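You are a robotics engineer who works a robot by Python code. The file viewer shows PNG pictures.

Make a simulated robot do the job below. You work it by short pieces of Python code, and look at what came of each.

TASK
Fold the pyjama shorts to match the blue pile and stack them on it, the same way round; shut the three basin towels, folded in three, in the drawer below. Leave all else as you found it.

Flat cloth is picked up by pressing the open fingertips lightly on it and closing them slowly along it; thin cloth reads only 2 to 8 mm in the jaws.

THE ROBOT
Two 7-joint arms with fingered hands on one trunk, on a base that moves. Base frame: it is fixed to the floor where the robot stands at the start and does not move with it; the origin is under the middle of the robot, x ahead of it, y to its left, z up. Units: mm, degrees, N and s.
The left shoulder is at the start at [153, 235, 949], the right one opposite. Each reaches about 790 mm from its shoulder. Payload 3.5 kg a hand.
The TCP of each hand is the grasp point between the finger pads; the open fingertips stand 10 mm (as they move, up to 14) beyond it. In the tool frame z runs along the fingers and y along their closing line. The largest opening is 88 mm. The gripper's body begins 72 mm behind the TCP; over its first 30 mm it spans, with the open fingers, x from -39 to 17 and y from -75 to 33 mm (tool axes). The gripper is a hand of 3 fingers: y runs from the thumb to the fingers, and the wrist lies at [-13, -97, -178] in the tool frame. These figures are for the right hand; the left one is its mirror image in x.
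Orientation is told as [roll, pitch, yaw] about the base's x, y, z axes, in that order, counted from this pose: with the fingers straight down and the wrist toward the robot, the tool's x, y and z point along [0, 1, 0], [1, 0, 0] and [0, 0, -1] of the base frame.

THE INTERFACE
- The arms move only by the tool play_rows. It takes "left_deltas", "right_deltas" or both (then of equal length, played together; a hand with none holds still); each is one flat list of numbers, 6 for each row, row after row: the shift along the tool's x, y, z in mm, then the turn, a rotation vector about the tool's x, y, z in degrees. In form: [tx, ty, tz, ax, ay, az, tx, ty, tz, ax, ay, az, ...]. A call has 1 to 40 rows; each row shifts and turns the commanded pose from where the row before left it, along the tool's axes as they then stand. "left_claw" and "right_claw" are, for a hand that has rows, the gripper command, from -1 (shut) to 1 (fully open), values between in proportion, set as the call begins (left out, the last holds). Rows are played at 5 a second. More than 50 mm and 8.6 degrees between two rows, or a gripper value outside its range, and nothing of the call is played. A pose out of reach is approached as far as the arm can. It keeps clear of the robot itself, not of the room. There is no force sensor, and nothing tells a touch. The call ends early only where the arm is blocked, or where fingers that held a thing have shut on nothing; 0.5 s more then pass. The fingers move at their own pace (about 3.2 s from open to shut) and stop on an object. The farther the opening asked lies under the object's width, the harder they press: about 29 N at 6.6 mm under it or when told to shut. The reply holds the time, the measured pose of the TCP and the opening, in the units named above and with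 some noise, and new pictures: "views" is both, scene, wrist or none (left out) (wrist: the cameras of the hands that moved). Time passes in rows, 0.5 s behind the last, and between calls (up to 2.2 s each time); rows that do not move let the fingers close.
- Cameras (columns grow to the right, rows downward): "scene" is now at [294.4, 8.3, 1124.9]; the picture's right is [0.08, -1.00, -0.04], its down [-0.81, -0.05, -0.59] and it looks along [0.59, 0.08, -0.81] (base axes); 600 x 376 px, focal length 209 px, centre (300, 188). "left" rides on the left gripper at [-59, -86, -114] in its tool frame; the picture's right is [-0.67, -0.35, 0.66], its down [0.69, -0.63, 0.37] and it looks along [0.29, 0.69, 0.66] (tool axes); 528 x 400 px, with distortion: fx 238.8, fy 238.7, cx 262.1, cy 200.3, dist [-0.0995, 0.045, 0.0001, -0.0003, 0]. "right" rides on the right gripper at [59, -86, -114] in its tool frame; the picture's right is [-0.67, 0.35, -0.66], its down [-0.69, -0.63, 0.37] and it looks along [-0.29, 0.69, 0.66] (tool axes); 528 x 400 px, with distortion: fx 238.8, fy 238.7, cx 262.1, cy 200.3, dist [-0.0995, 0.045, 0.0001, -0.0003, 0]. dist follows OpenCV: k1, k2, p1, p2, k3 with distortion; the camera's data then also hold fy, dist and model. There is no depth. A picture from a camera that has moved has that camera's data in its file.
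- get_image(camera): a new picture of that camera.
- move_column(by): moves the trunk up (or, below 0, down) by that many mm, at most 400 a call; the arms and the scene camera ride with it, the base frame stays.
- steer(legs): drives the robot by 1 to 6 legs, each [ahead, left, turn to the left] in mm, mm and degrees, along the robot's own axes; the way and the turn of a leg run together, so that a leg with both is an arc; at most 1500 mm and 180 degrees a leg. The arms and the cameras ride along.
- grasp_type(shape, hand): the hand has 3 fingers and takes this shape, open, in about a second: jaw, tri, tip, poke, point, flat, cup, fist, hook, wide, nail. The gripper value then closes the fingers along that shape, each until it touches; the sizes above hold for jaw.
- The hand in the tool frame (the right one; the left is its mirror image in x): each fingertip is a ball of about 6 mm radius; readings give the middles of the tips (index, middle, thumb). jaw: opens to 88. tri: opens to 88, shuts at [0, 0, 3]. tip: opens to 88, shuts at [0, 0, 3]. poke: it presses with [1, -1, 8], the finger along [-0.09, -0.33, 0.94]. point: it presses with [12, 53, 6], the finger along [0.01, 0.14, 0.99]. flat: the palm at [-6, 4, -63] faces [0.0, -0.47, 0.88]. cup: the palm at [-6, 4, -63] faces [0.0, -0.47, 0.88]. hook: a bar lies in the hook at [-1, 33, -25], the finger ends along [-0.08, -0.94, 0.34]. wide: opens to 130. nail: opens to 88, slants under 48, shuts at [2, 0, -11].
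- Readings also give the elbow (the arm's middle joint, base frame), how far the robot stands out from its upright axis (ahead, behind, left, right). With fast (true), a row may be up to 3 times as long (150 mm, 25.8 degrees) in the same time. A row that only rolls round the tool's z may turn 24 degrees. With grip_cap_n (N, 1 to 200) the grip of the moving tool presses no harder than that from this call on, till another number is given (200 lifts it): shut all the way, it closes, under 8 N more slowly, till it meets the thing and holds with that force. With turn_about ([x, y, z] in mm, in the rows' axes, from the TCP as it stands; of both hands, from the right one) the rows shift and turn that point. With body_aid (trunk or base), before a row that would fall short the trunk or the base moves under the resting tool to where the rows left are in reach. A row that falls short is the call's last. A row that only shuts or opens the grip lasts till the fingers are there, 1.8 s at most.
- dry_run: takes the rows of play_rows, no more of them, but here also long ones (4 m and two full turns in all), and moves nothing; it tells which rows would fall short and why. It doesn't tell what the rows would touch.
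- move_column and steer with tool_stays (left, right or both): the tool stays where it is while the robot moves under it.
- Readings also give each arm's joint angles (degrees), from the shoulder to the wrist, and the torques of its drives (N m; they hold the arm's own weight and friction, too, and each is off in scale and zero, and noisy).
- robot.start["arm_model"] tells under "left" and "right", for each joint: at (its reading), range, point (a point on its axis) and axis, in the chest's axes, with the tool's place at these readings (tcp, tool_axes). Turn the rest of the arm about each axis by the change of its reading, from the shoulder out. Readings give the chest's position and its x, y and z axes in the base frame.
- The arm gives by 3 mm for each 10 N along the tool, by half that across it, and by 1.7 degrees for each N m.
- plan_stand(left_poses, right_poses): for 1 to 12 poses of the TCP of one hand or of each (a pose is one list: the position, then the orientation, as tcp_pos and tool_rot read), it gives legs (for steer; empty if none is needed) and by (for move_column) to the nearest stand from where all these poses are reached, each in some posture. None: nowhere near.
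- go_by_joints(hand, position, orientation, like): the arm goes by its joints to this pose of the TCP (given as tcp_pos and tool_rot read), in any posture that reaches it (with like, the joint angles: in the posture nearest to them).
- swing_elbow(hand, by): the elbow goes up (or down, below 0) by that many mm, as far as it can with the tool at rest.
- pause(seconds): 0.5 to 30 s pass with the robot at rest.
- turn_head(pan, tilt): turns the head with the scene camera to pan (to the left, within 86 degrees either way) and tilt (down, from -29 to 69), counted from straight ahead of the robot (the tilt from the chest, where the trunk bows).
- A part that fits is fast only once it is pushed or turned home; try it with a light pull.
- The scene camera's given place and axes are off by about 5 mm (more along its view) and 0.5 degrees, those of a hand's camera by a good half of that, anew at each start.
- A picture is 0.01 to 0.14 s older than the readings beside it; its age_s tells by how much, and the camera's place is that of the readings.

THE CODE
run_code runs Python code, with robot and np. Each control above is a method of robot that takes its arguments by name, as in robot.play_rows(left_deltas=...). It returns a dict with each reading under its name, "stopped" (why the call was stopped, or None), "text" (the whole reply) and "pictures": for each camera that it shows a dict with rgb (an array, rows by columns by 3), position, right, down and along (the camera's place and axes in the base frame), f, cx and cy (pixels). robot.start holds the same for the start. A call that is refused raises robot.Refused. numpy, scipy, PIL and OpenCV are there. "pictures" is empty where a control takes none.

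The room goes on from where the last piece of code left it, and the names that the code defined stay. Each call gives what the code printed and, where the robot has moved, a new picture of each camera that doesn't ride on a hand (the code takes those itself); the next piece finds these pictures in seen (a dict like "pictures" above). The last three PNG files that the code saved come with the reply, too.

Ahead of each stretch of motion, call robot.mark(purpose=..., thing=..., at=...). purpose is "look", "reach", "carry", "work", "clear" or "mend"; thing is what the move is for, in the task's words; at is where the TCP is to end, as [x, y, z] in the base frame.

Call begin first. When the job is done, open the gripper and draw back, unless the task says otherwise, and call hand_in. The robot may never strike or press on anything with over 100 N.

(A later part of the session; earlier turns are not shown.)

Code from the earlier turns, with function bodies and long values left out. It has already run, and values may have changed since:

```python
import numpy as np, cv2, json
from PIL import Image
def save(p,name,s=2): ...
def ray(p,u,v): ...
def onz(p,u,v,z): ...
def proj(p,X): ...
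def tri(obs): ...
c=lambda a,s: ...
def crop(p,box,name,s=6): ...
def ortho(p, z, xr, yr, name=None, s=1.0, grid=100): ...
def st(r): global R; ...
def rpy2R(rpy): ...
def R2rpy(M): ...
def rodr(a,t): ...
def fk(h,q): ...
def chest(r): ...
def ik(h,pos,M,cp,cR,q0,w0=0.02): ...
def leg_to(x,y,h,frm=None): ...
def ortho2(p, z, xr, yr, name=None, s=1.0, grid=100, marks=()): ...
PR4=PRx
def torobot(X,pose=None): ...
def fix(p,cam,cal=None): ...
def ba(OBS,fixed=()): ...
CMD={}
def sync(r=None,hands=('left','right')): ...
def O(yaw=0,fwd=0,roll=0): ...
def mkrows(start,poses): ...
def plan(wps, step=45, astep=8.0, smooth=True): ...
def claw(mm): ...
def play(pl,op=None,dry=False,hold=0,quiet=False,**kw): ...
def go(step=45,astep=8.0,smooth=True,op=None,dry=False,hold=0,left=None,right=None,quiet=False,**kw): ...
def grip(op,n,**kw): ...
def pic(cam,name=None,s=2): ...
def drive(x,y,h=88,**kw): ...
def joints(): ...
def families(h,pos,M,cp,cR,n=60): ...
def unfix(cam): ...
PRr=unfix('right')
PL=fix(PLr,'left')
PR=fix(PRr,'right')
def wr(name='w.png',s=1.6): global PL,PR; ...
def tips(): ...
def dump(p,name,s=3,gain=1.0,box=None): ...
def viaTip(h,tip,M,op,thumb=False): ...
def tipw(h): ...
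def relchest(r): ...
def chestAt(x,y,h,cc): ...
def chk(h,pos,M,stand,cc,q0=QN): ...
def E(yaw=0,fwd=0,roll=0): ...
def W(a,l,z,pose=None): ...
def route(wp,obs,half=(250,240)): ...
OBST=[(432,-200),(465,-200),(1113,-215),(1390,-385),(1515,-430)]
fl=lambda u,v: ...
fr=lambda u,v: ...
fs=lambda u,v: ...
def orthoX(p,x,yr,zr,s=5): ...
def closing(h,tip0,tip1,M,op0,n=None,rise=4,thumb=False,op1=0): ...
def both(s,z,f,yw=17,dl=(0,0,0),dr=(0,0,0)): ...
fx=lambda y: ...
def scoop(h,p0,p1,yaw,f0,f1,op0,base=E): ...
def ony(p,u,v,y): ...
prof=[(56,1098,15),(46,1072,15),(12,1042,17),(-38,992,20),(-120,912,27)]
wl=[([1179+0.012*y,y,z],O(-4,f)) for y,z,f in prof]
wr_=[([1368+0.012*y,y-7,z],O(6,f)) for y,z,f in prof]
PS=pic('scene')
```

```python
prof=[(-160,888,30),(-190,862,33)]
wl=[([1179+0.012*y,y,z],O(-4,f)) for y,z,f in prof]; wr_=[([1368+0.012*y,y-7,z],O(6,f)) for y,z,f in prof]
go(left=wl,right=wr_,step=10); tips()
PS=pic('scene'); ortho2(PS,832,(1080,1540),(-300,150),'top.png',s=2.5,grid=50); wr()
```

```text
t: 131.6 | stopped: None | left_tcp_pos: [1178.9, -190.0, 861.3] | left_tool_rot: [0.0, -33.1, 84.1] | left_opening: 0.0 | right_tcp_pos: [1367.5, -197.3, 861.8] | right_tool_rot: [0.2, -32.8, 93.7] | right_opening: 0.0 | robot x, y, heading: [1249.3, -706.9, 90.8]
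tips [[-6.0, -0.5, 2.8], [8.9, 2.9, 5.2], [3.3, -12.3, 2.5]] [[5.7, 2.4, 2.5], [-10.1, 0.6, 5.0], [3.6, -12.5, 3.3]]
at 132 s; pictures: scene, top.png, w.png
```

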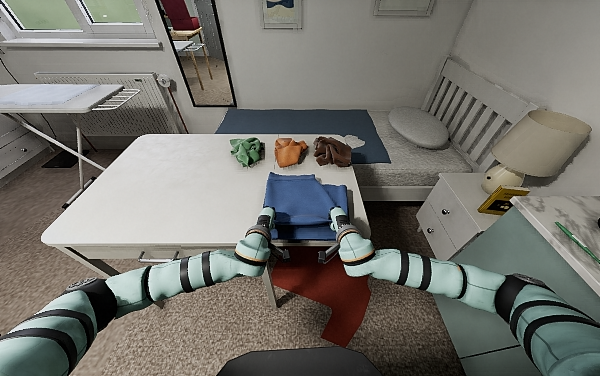

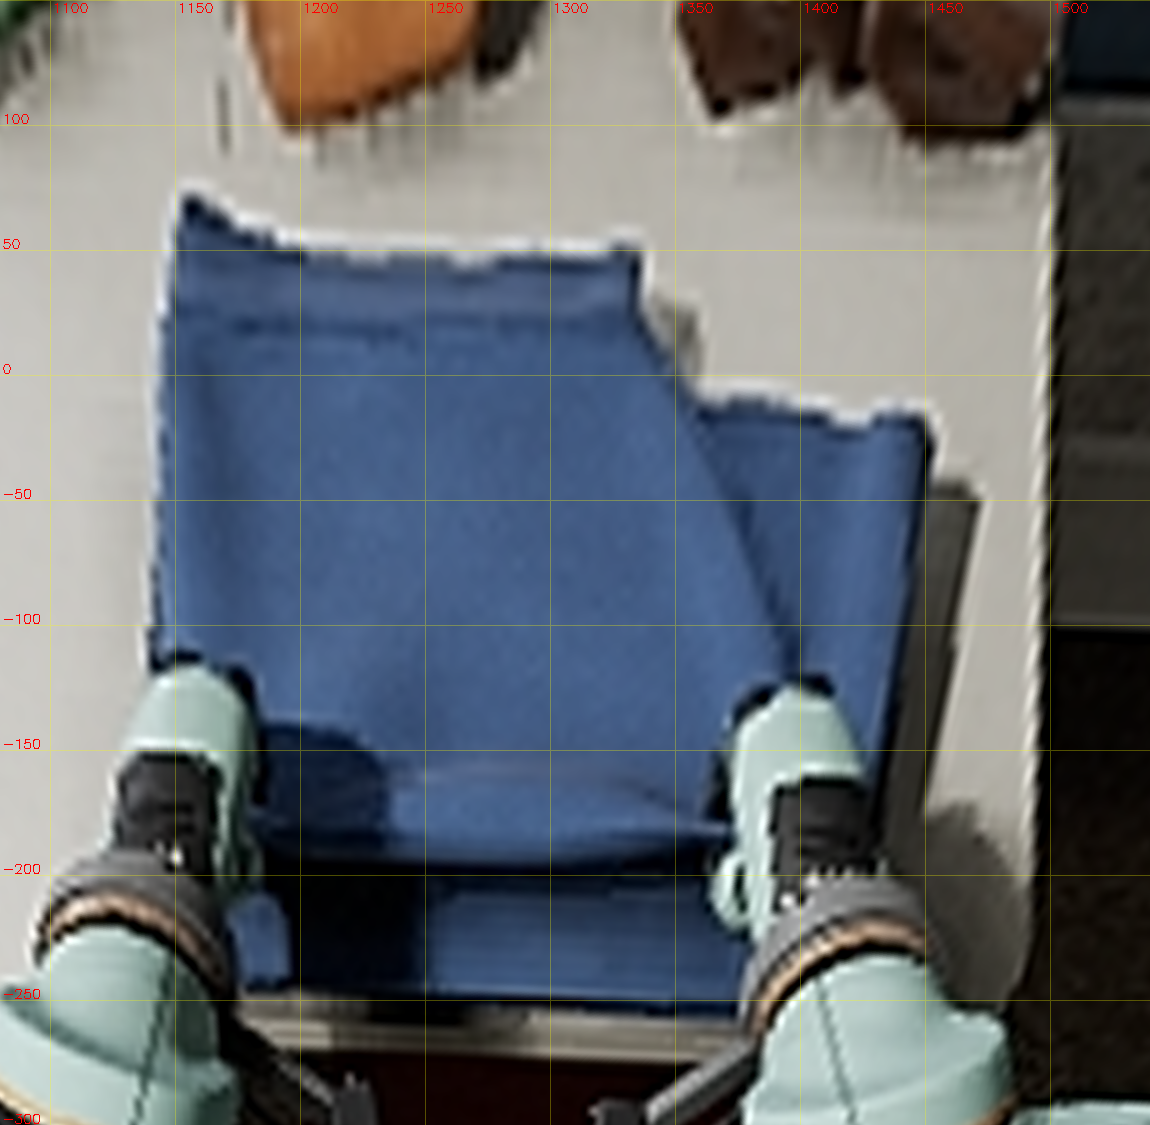

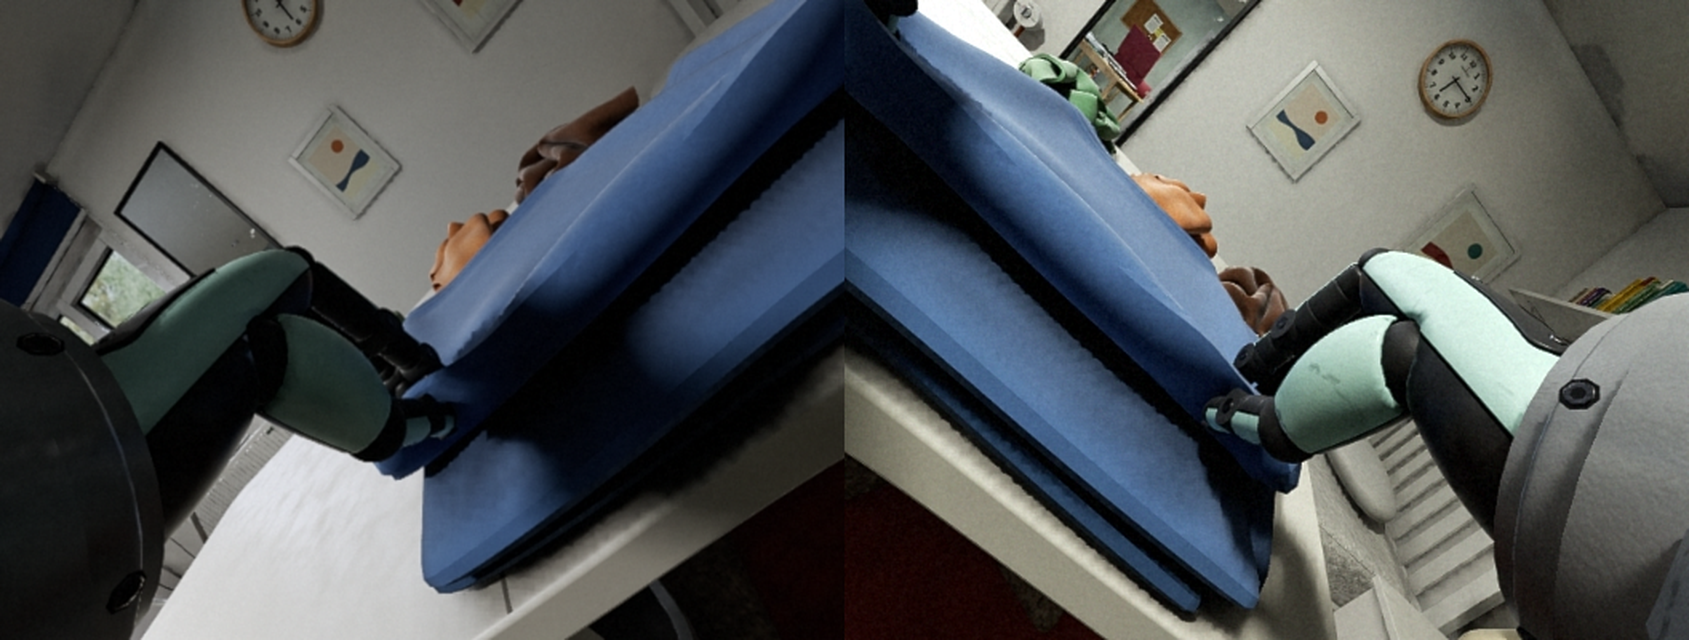

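```python
ML=O(-4,35); MR=O(6,35)
go(left=[([1177,-207,850],O(-4,34)),([1177,-213,840],ML)],right=[([1366,-214,850],O(6,34)),([1366,-220,840],MR)],step=6)
print(tipw('left'),tipw('right'))
robot.mark(purpose='clear',thing='folded pyjama shorts on the blue pile',at=[1270,-290,870])
def opening(h,M,op1,slide=0,lift=0):
    t0=CMD[h][0]+M@[0,-9,2]; n=int(np.ceil(op1/5.5))+1; out=[]
    back=-(M@[0,1,0])*[1,1,0]; back/=np.linalg.norm(back)
    for k in range(1,n+1):
        op=min(op1,5.5*(k+1)); out.append(viaTip(h,t0+back*slide*k/n+[0,0,lift*k/n],M,op,True))
    return out
play({'left':opening('left',ML,44,8),'right':opening('right',MR,44,8)},op={'left':44,'right':44})
L0=CMD['left'][0]; R0_=CMD['right'][0]
go(left=[(L0+[0,-35,1],None),(L0+[-10,-70,30],None)],right=[(R0_+[0,-35,1],None),(R0_+[10,-70,30],None)],step=[8,20])
PS=pic('scene'); ortho2(PS,836,(1080,1540),(-300,150),'top.png',s=2.5,grid=50); wr()
```

```text
t: 133.2 | stopped: None | left_tcp_pos: [1178.9, -213.5, 846.9] | left_tool_rot: [0.4, -36.0, 83.8] | left_opening: 0.0 | right_tcp_pos: [1367.4, -220.3, 847.7] | right_tool_rot: [-0.5, -36.0, 94.0] | right_opening: 0.0 | robot x, y, heading: [1249.3, -706.8, 90.8]
[[1184.8 -211.1  845.6]
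 [1170.6 -204.7  845.1]
 [1175.1 -220.5  838.3]] [[1361.5 -217.3  847. ]
 [1377.4 -214.7  846.2]
 [1365.6 -228.8  837.2]]
t: 135.6 | stopped: None | left_tcp_pos: [1179.1, -205.0, 854.3] | left_tool_rot: [0.1, -35.0, 83.9] | left_opening: 51.1 | right_tcp_pos: [1367.2, -212.8, 854.4] | right_tool_rot: [0.0, -34.8, 93.8] | right_opening: 50.3 | robot x, y, heading: [1249.3, -706.9, 90.8]
t: 138.0 | stopped: None | left_tcp_pos: [1169.7, -275.1, 880.9] | left_tool_rot: [0.3, -35.0, 83.8] | left_opening: 44.2 | right_tcp_pos: [1377.6, -282.2, 881.1] | right_tool_rot: [-0.2, -35.0, 93.9] | right_opening: 44.2 | robot x, y, heading: [1249.3, -706.9, 90.8]
at 138 s; pictures: scene, top.png, w.png
```

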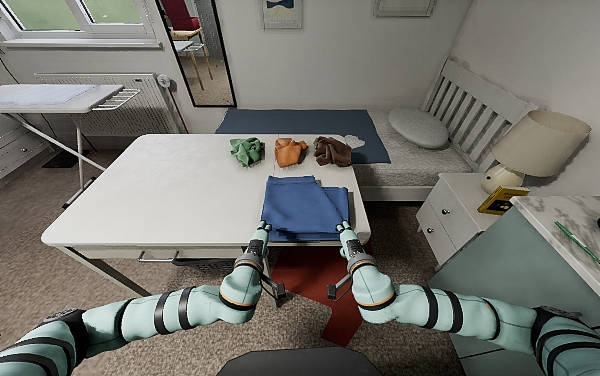

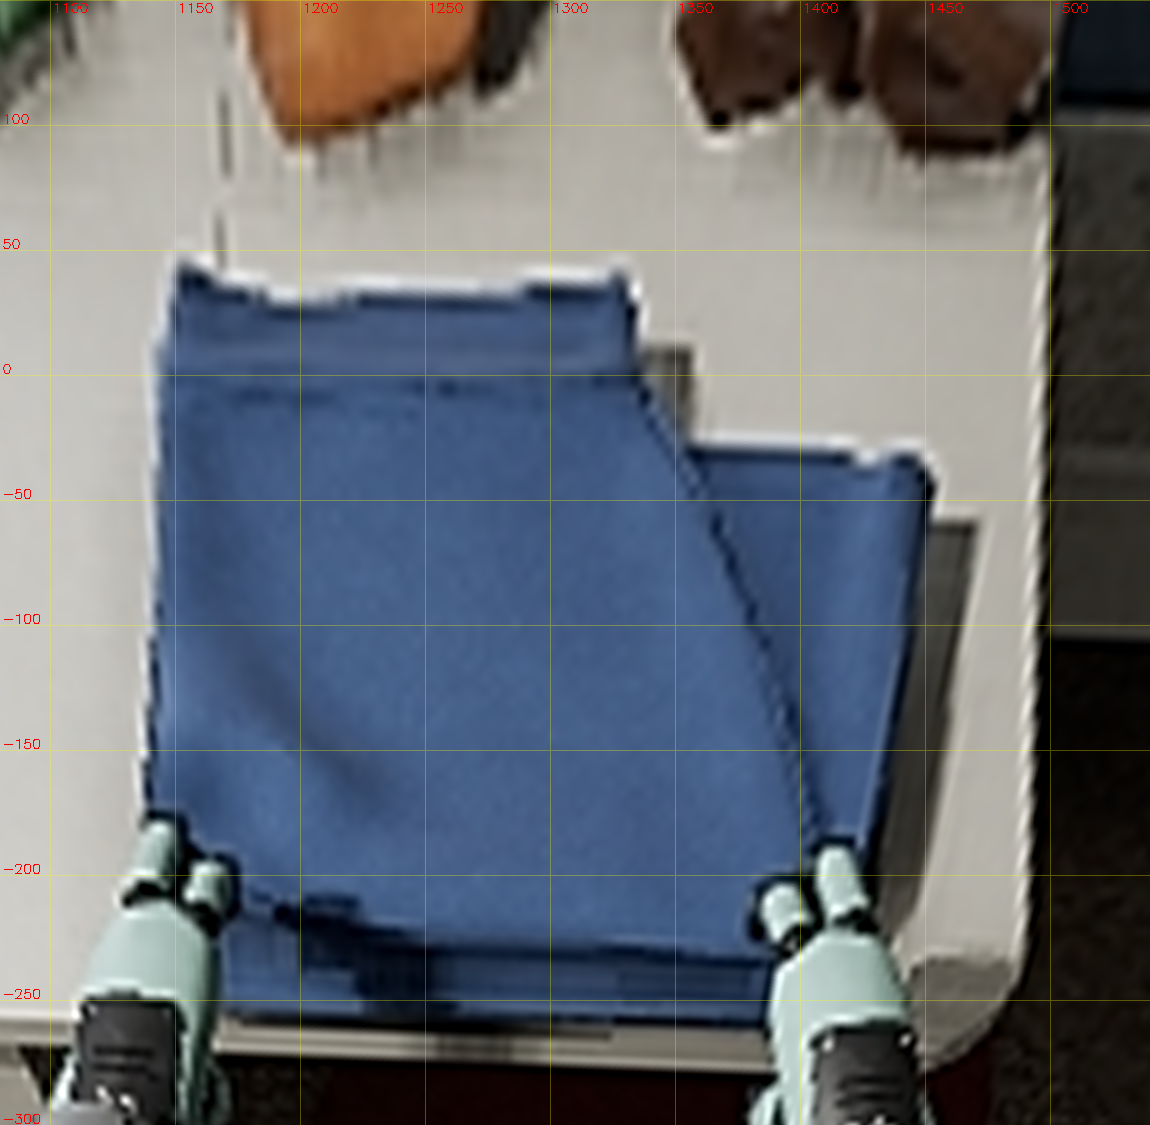

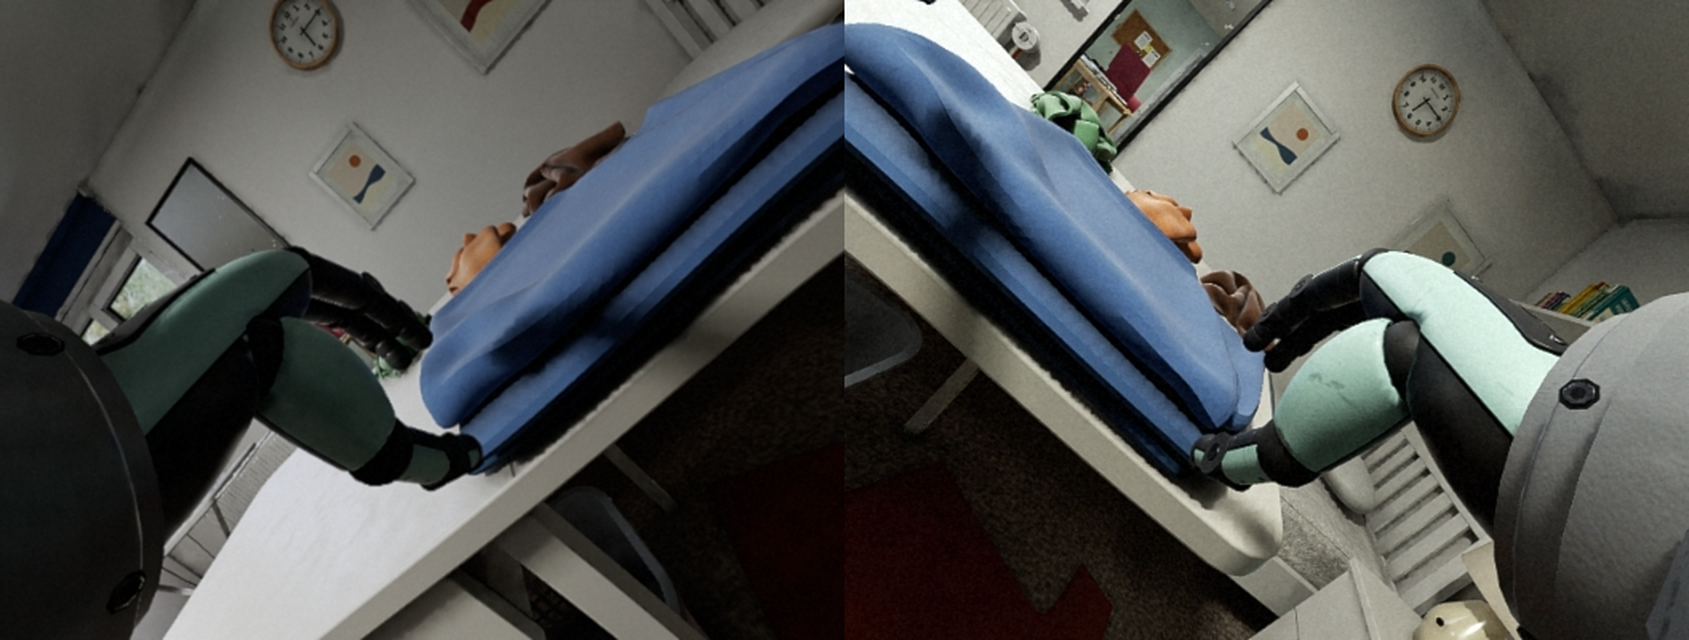

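```python
dump(PS,'crop.png',10,1.3,(222,125,362,178))
dump(fix(PRr,'right'),'right.png',5,1.3,(220,150,440,400))
dump(fix(PR4,'right'),'left.png',7,1.3,(195,55,345,215))
```

```text
at 138 s; pictures: crop.png, right.png, left.png
```

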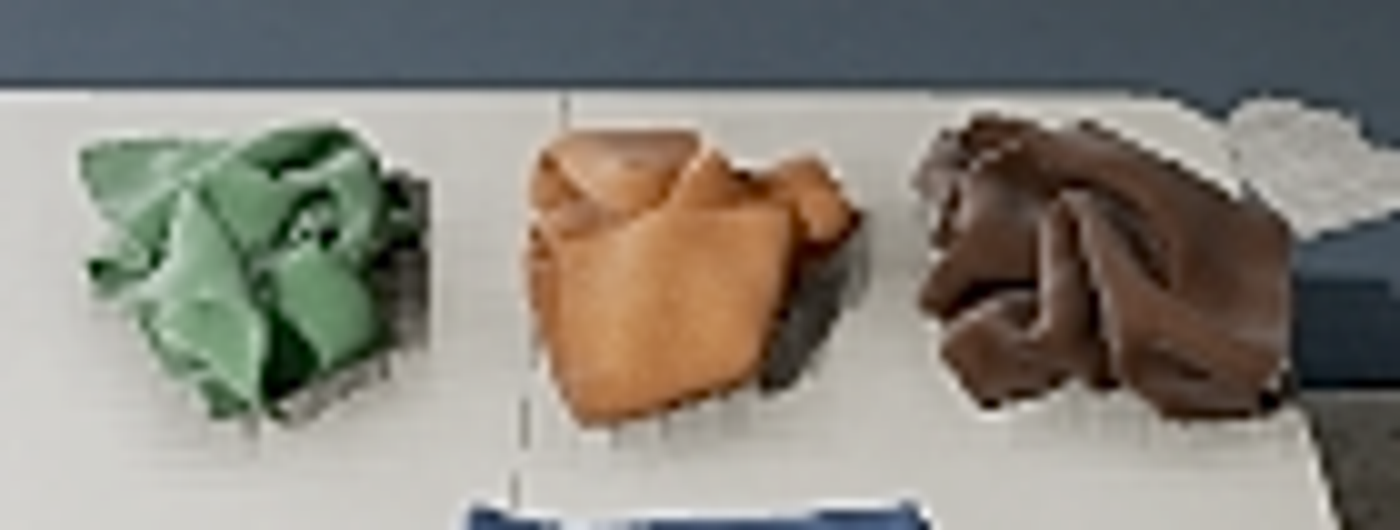

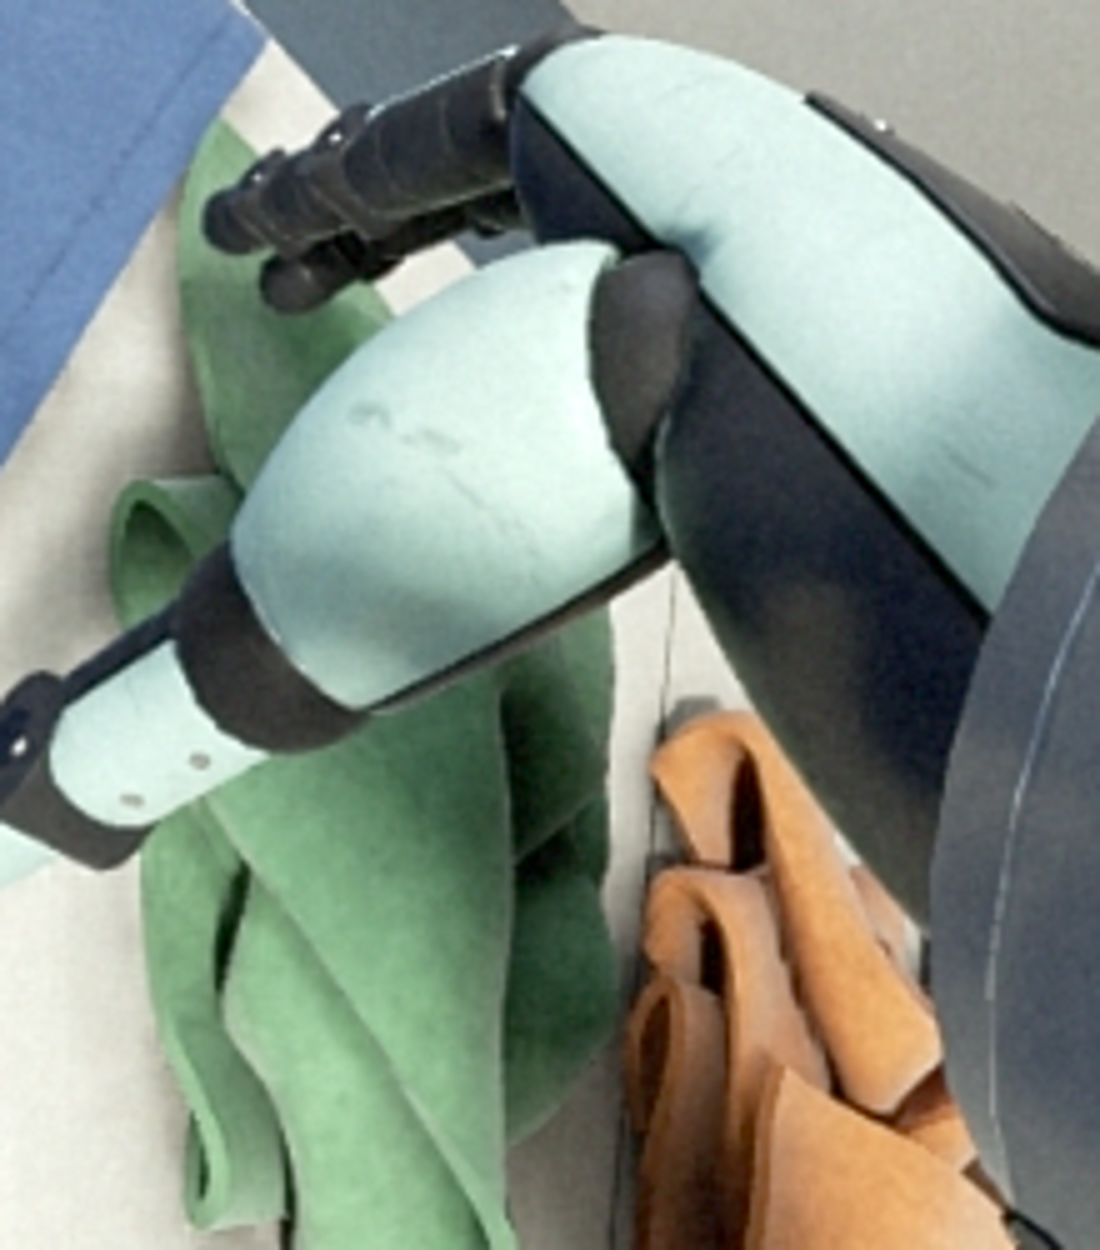

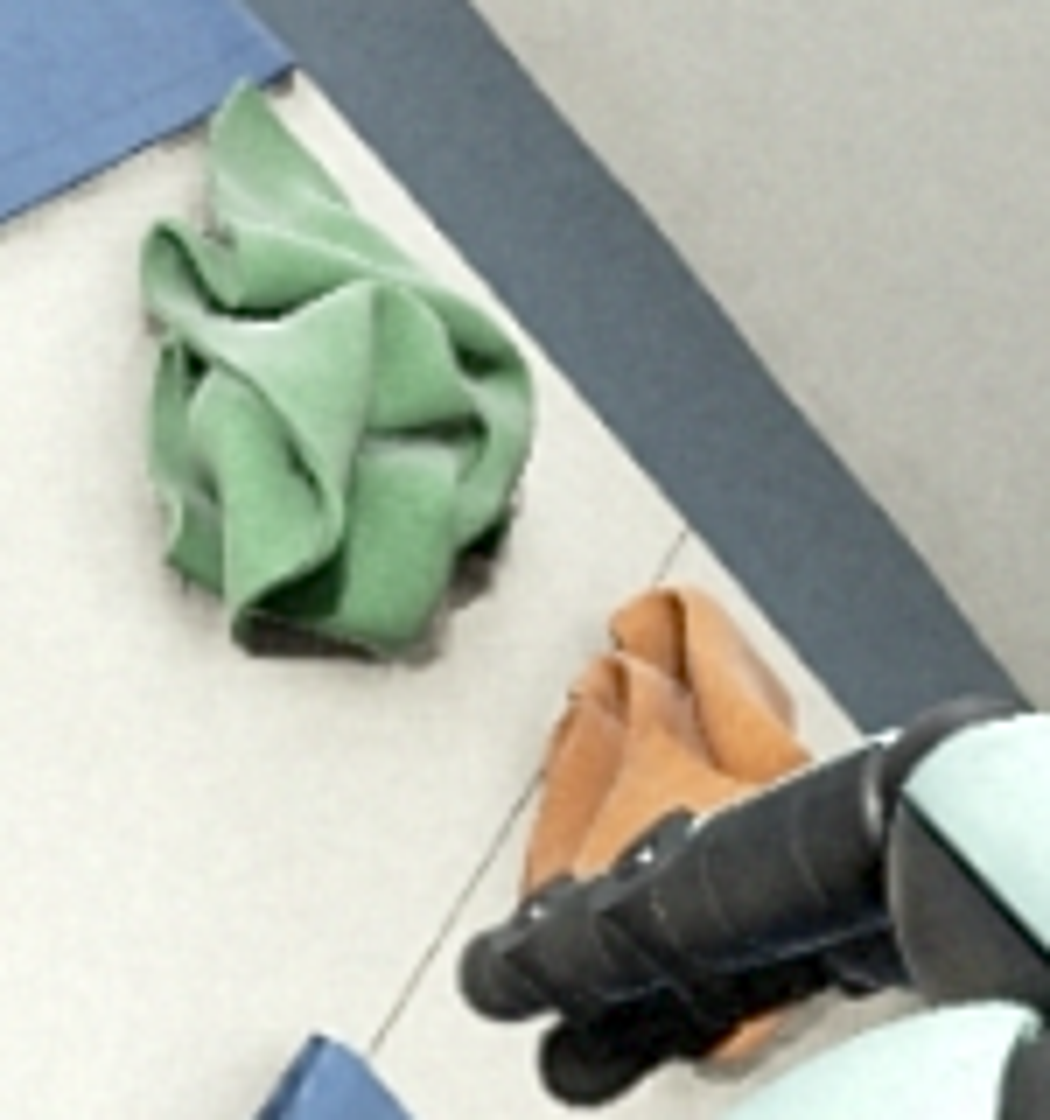

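```python
robot.mark(purpose='reach',thing='free corner of the green basin towel',at=[945,350,810])
go(left=[(W(440,130,950),O(0,25)),(W(500,200,1090),O(-10,5))],right=[(W(440,-170,950),O(5,25)),(W(600,-200,1090),O(10,0))],step=45)
PS=pic('scene'); ortho2(PS,845,(1080,1540),(-300,150),'top.png',s=2.5,grid=50); wr()
legs=route([(850,-620,88),(770,-445,88)],OBST)
```

```text
t: 140.8 | stopped: None | left_tcp_pos: [1045.1, -208.9, 1088.6] | left_tool_rot: [-0.2, -5.1, 77.9] | left_opening: 44.2 | right_tcp_pos: [1443.4, -102.8, 1087.5] | right_tool_rot: [0.3, 0.0, 98.2] | right_opening: 44.2 | robot x, y, heading: [1249.3, -706.9, 90.8]
legs [[82.7, 400.2, -2.8], [172.1, 86.1, 0.0]] clear [106.  73.  81.  51.  43.] min x 521
at 141 s; pictures: scene, top.png, w.png
```

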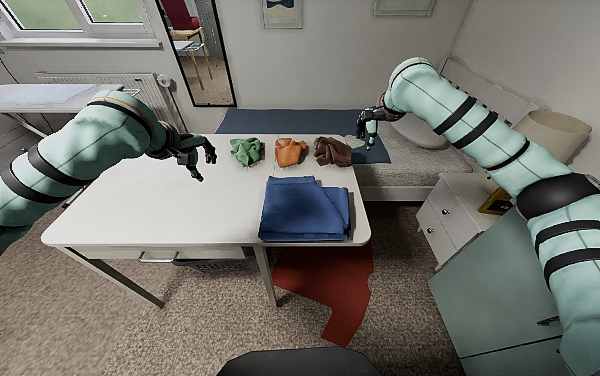

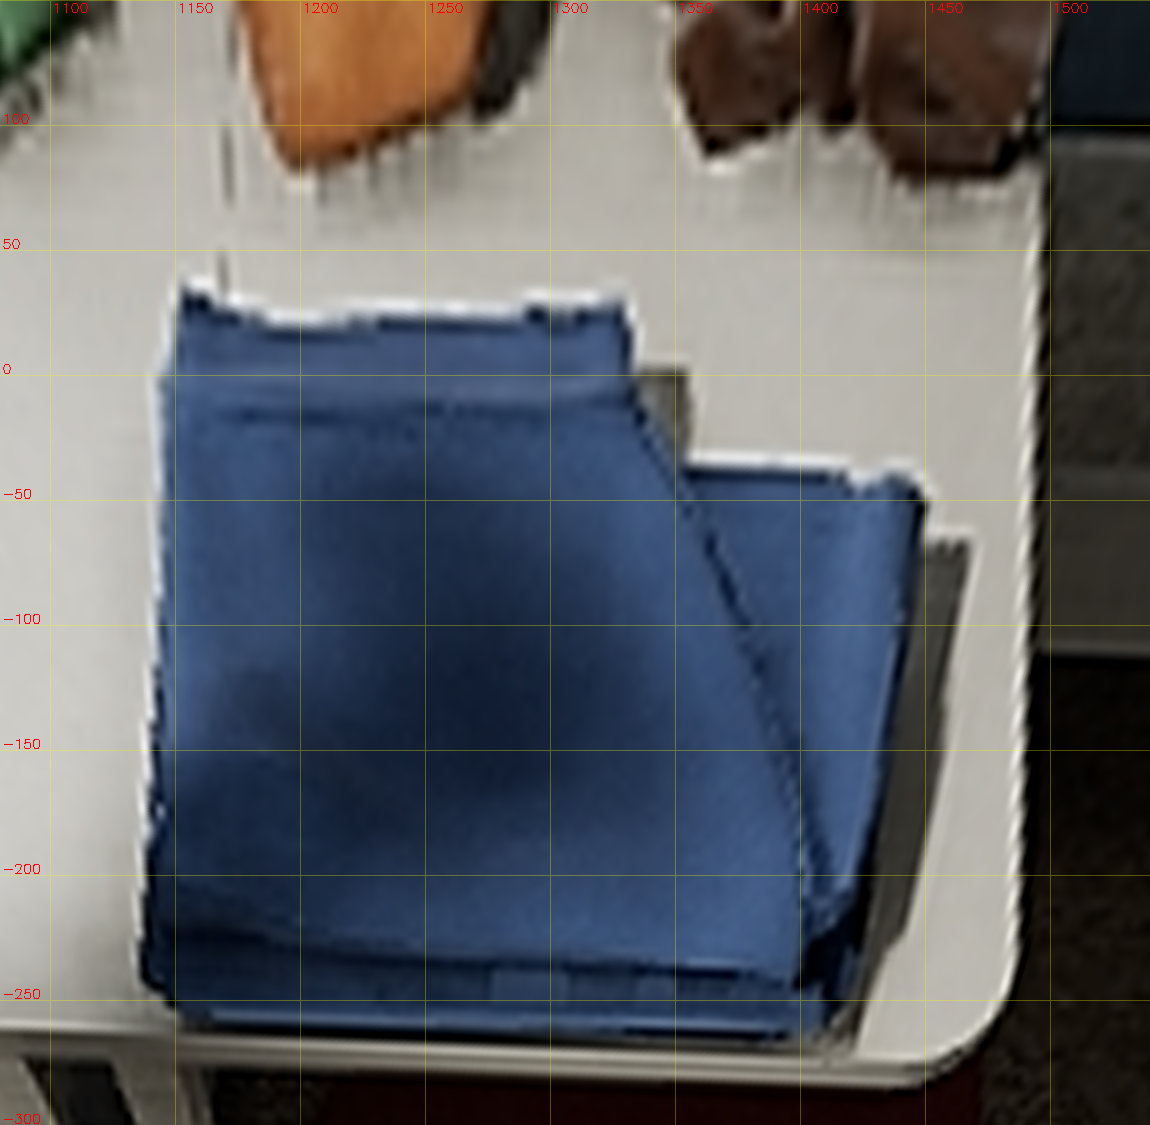

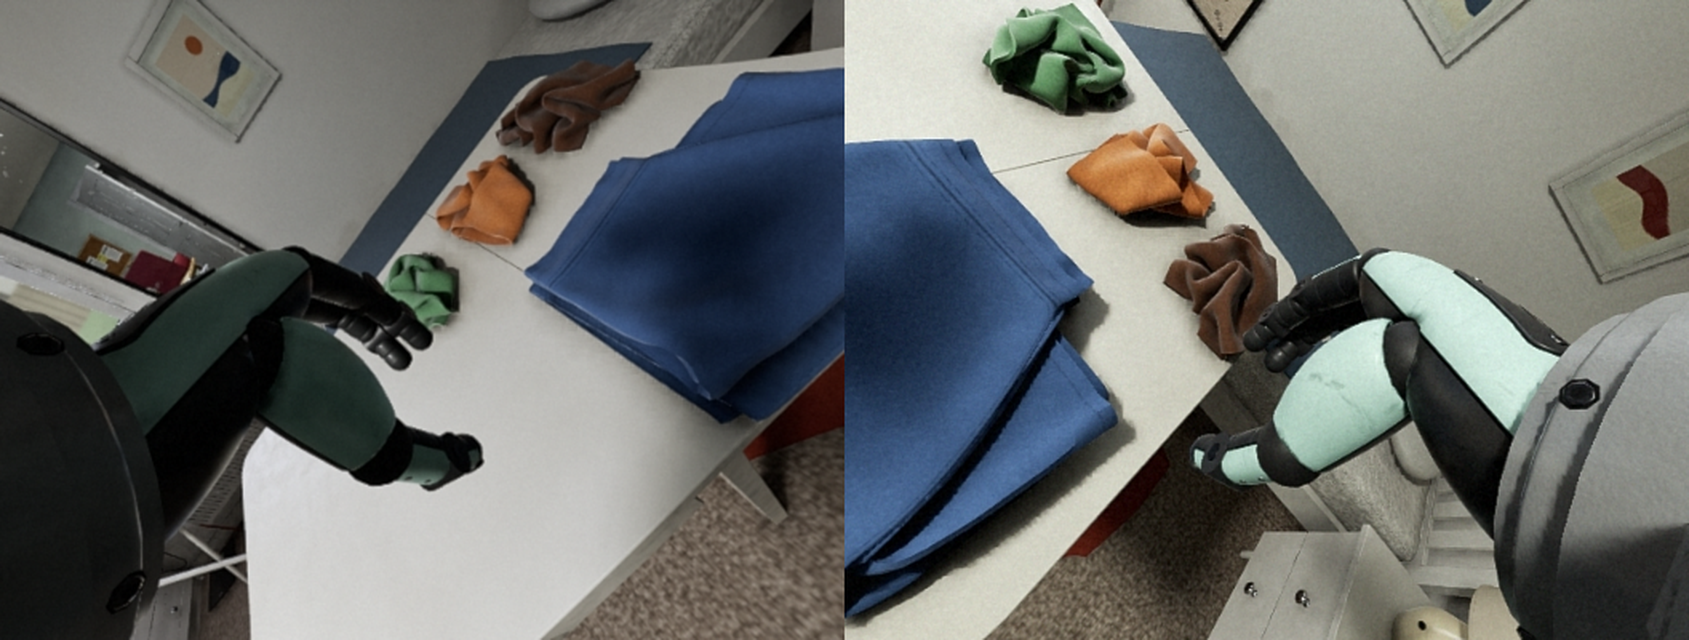

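```python
TW=dict(S=PS,L=PL,R=PR)
r=robot.steer(legs=legs); st(r); sync(r)
r=robot.move_column(by=-190); st(r); sync(r); joints()
PS=pic('scene','s1.png',2.5); wr()
```

```text
t: 145.1 | stopped: None | left_tcp_pos: [594.3, 65.2, 1087.8] | left_tool_rot: [0.0, -5.0, 75.3] | left_opening: 44.2 | right_tcp_pos: [996.8, 152.2, 1087.2] | right_tool_rot: [0.2, 0.0, 95.6] | right_opening: 44.2 | robot x, y, heading: [774.9, -443.9, 88.1]
t: 148.0 | stopped: None | left_tcp_pos: [594.8, 63.0, 900.3] | left_tool_rot: [0.2, -5.2, 75.4] | left_opening: 44.2 | right_tcp_pos: [997.0, 149.9, 900.4] | right_tool_rot: [0.0, -0.2, 95.5] | right_opening: 44.2 | robot x, y, heading: [775.0, -444.1, 88.1]
[[82.6, 86.4, -36.9, 137.6, 99.8, -94.8, 90.8], [90.5, 72.8, -45.2, 112.2, 99.6, -100.0, 82.4]] [[288.0, -139.0, 1015.0], [1241.0, -113.0, 997.0]] [-79.0, 376.0]
at 148 s; pictures: scene, s1.png, w.png
```

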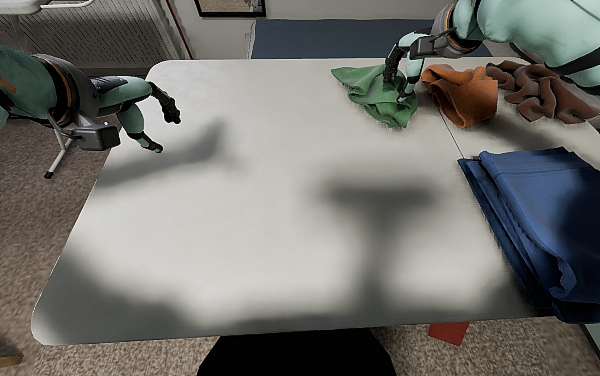

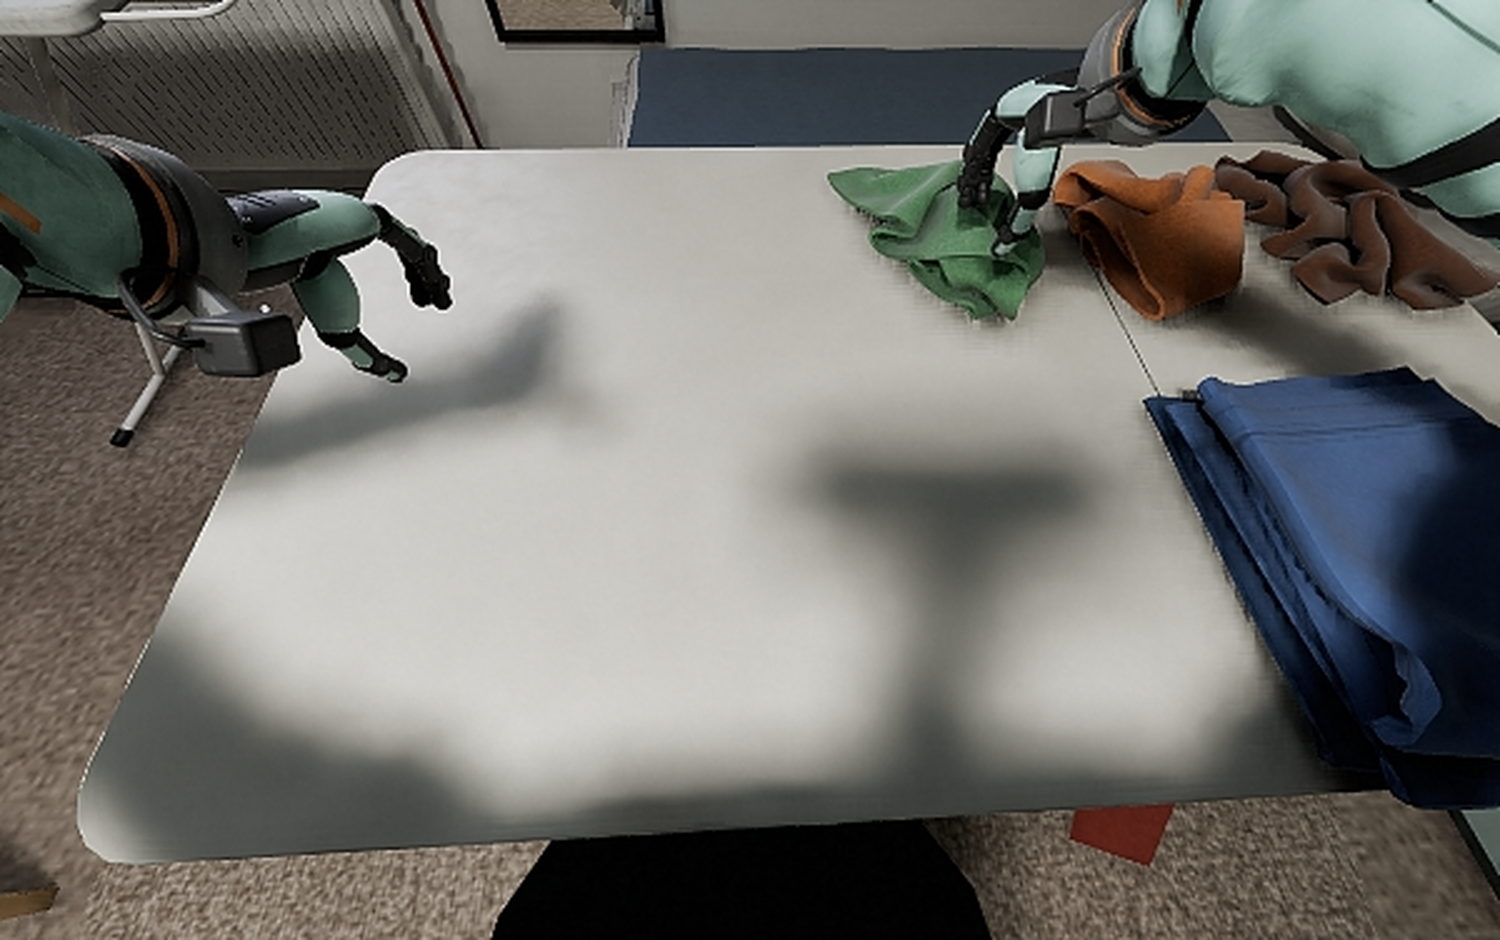

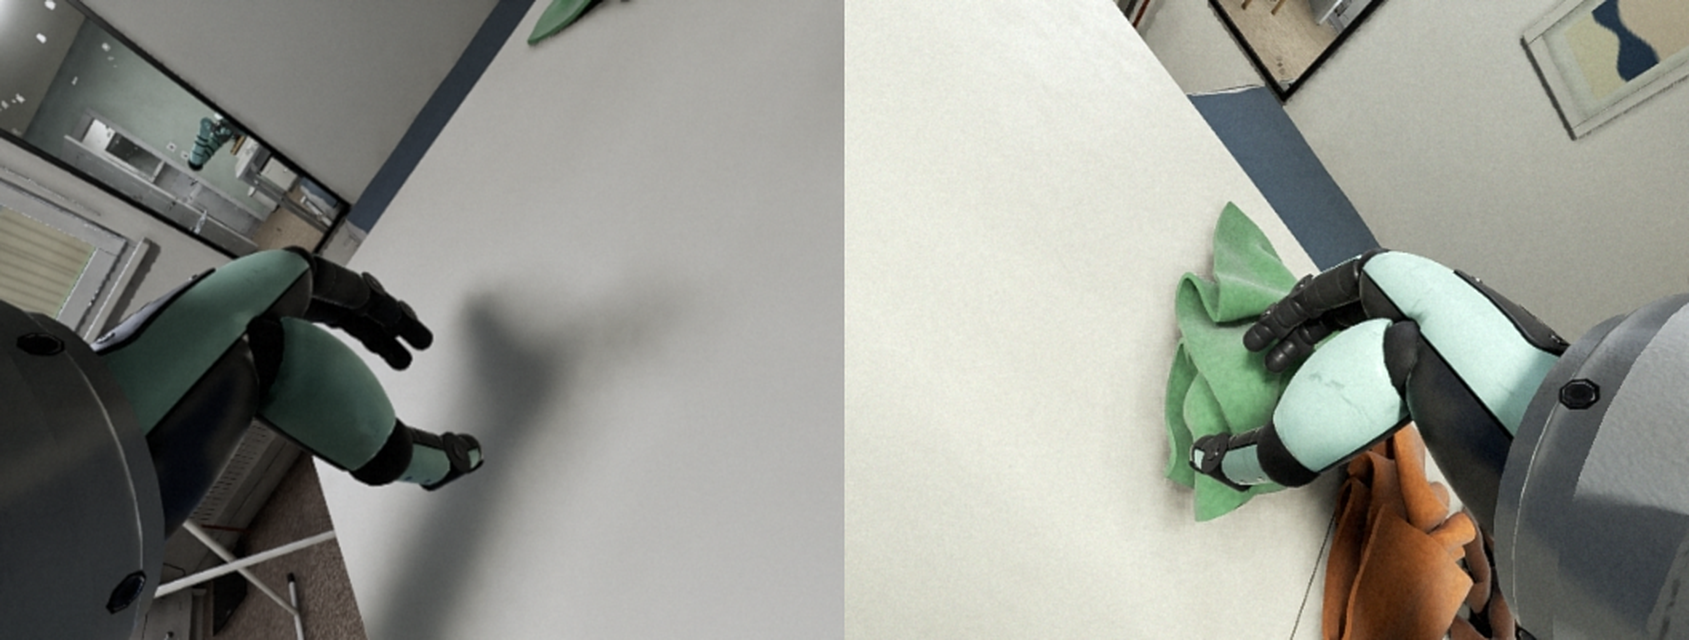

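```python
print(tri([(PS,c(828,2.5),c(176,2.5)),(PR,c(1229,1.6)-528,c(202,1.6)),(PL,c(530,1.6),c(44,1.6))]))
def cat(ims,name,axis=1):
    Image.fromarray(np.concatenate(ims,axis)).save(name)
def oimg(p,z,xr,yr,s,grid=50,marks=()):
    ortho2(p,z,xr,yr,'/tmp/_o.png',s=s,grid=grid,marks=marks); return np.array(Image.open('/tmp/_o.png'))
cat([oimg(PR,803,(880,1120),(120,440),3),oimg(PS,803,(880,1120),(120,440),3)],'top.png')
```

```text
(array([922.6, 358.2, 804.7]), [1.2, 1.1, 0.7])
at 148 s; pictures: _o.png, top.png
```

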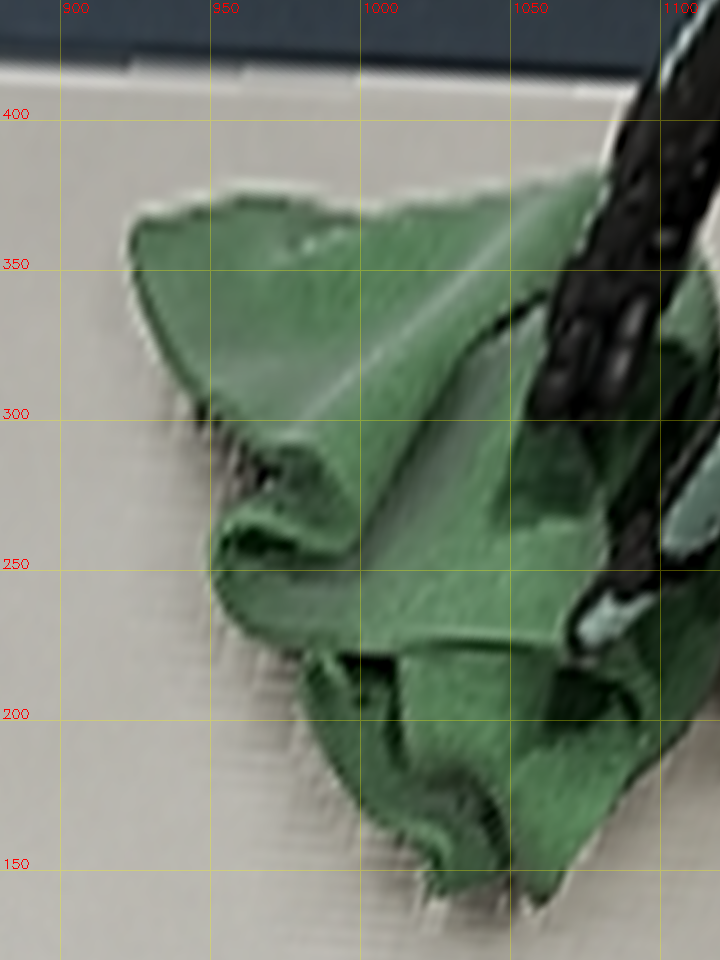

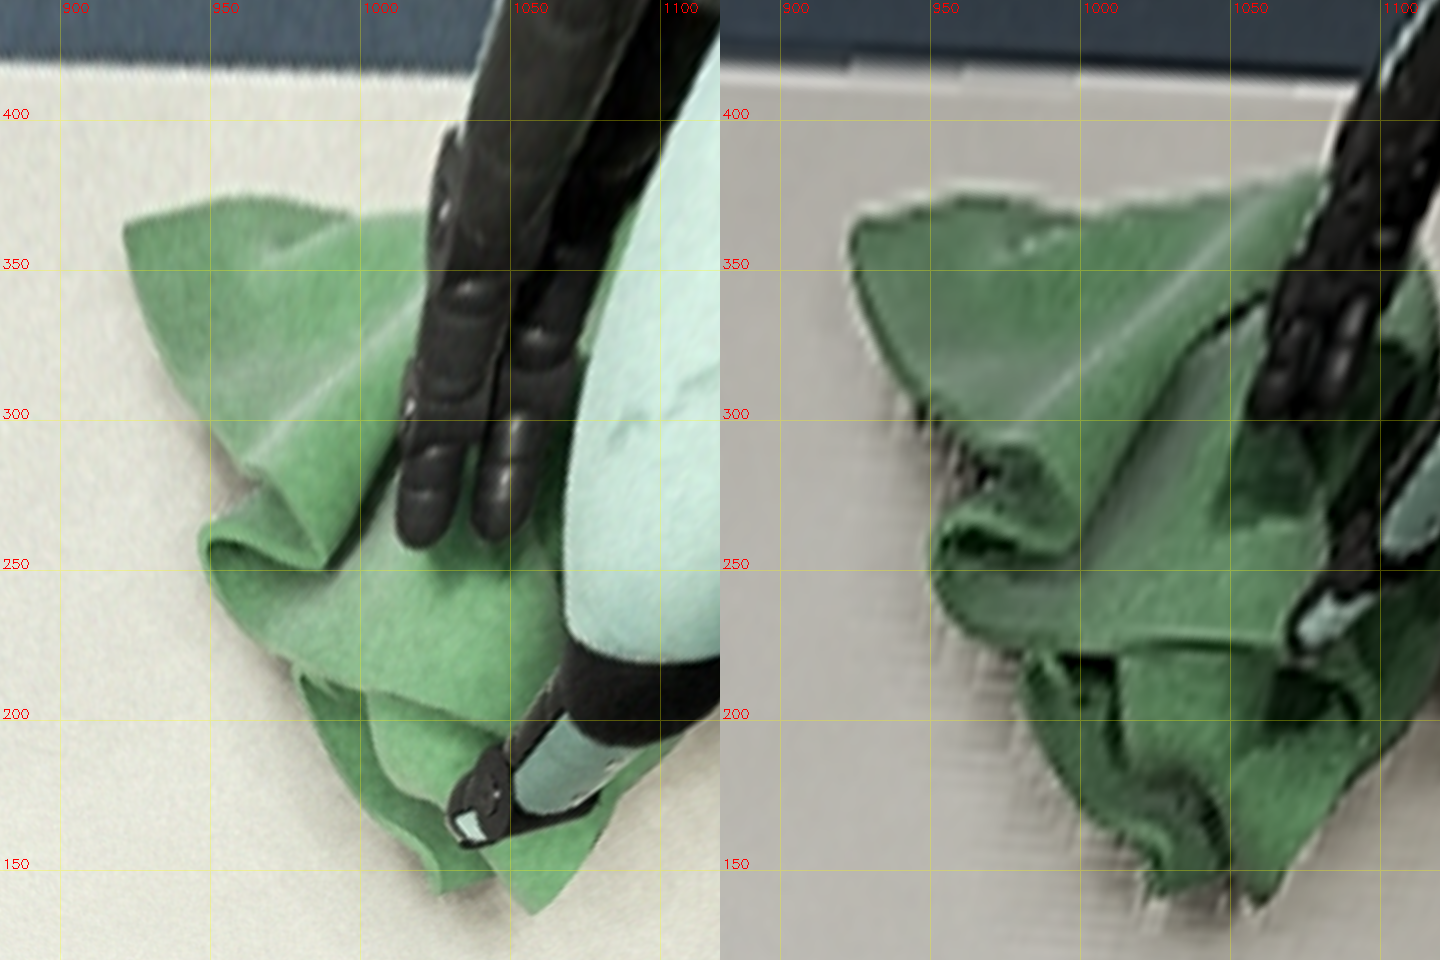

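```python
def oimg(p,z,xr,yr,s,grid=50,marks=()):
    ortho2(p,z,xr,yr,'/tmp/_o.bmp',s=s,grid=grid,marks=marks); return np.array(Image.open('/tmp/_o.bmp'))
def zimg(p,box,s,gain=1.3):
    dump(p,'/tmp/_o.bmp',s,gain,box); return np.array(Image.open('/tmp/_o.bmp'))
PR4c=fix(PR4,'right')
print('c2',tri([(PS,c(1013,2.5),c(320,2.5)),(PR,c(1197,1.6)-528,c(520,1.6)),(PR4c,c(238,7)+195,c(632,7)+55)]))
print('c3',tri([(PS,c(975,2.5),c(318,2.5)),(PR,c(1170,1.6)-528,c(478,1.6)),(PR4c,c(168,7)+195,c(562,7)+55)]))
cat([zimg(PS,(325,55,425,135),9),zimg(TW['R'],(80,0,180,80),9)],'crop.png')
dump(PR,'right.png',5,1.2,(180,110,330,340))
```

```text
c2 (array([1053.7,  131.4,  812. ]), [2.0, 1.0, 1.1])
c3 (array([1026.4,  141.5,  804.9]), [1.0, 1.7, 0.9])
at 148 s; pictures: crop.png, right.png
```

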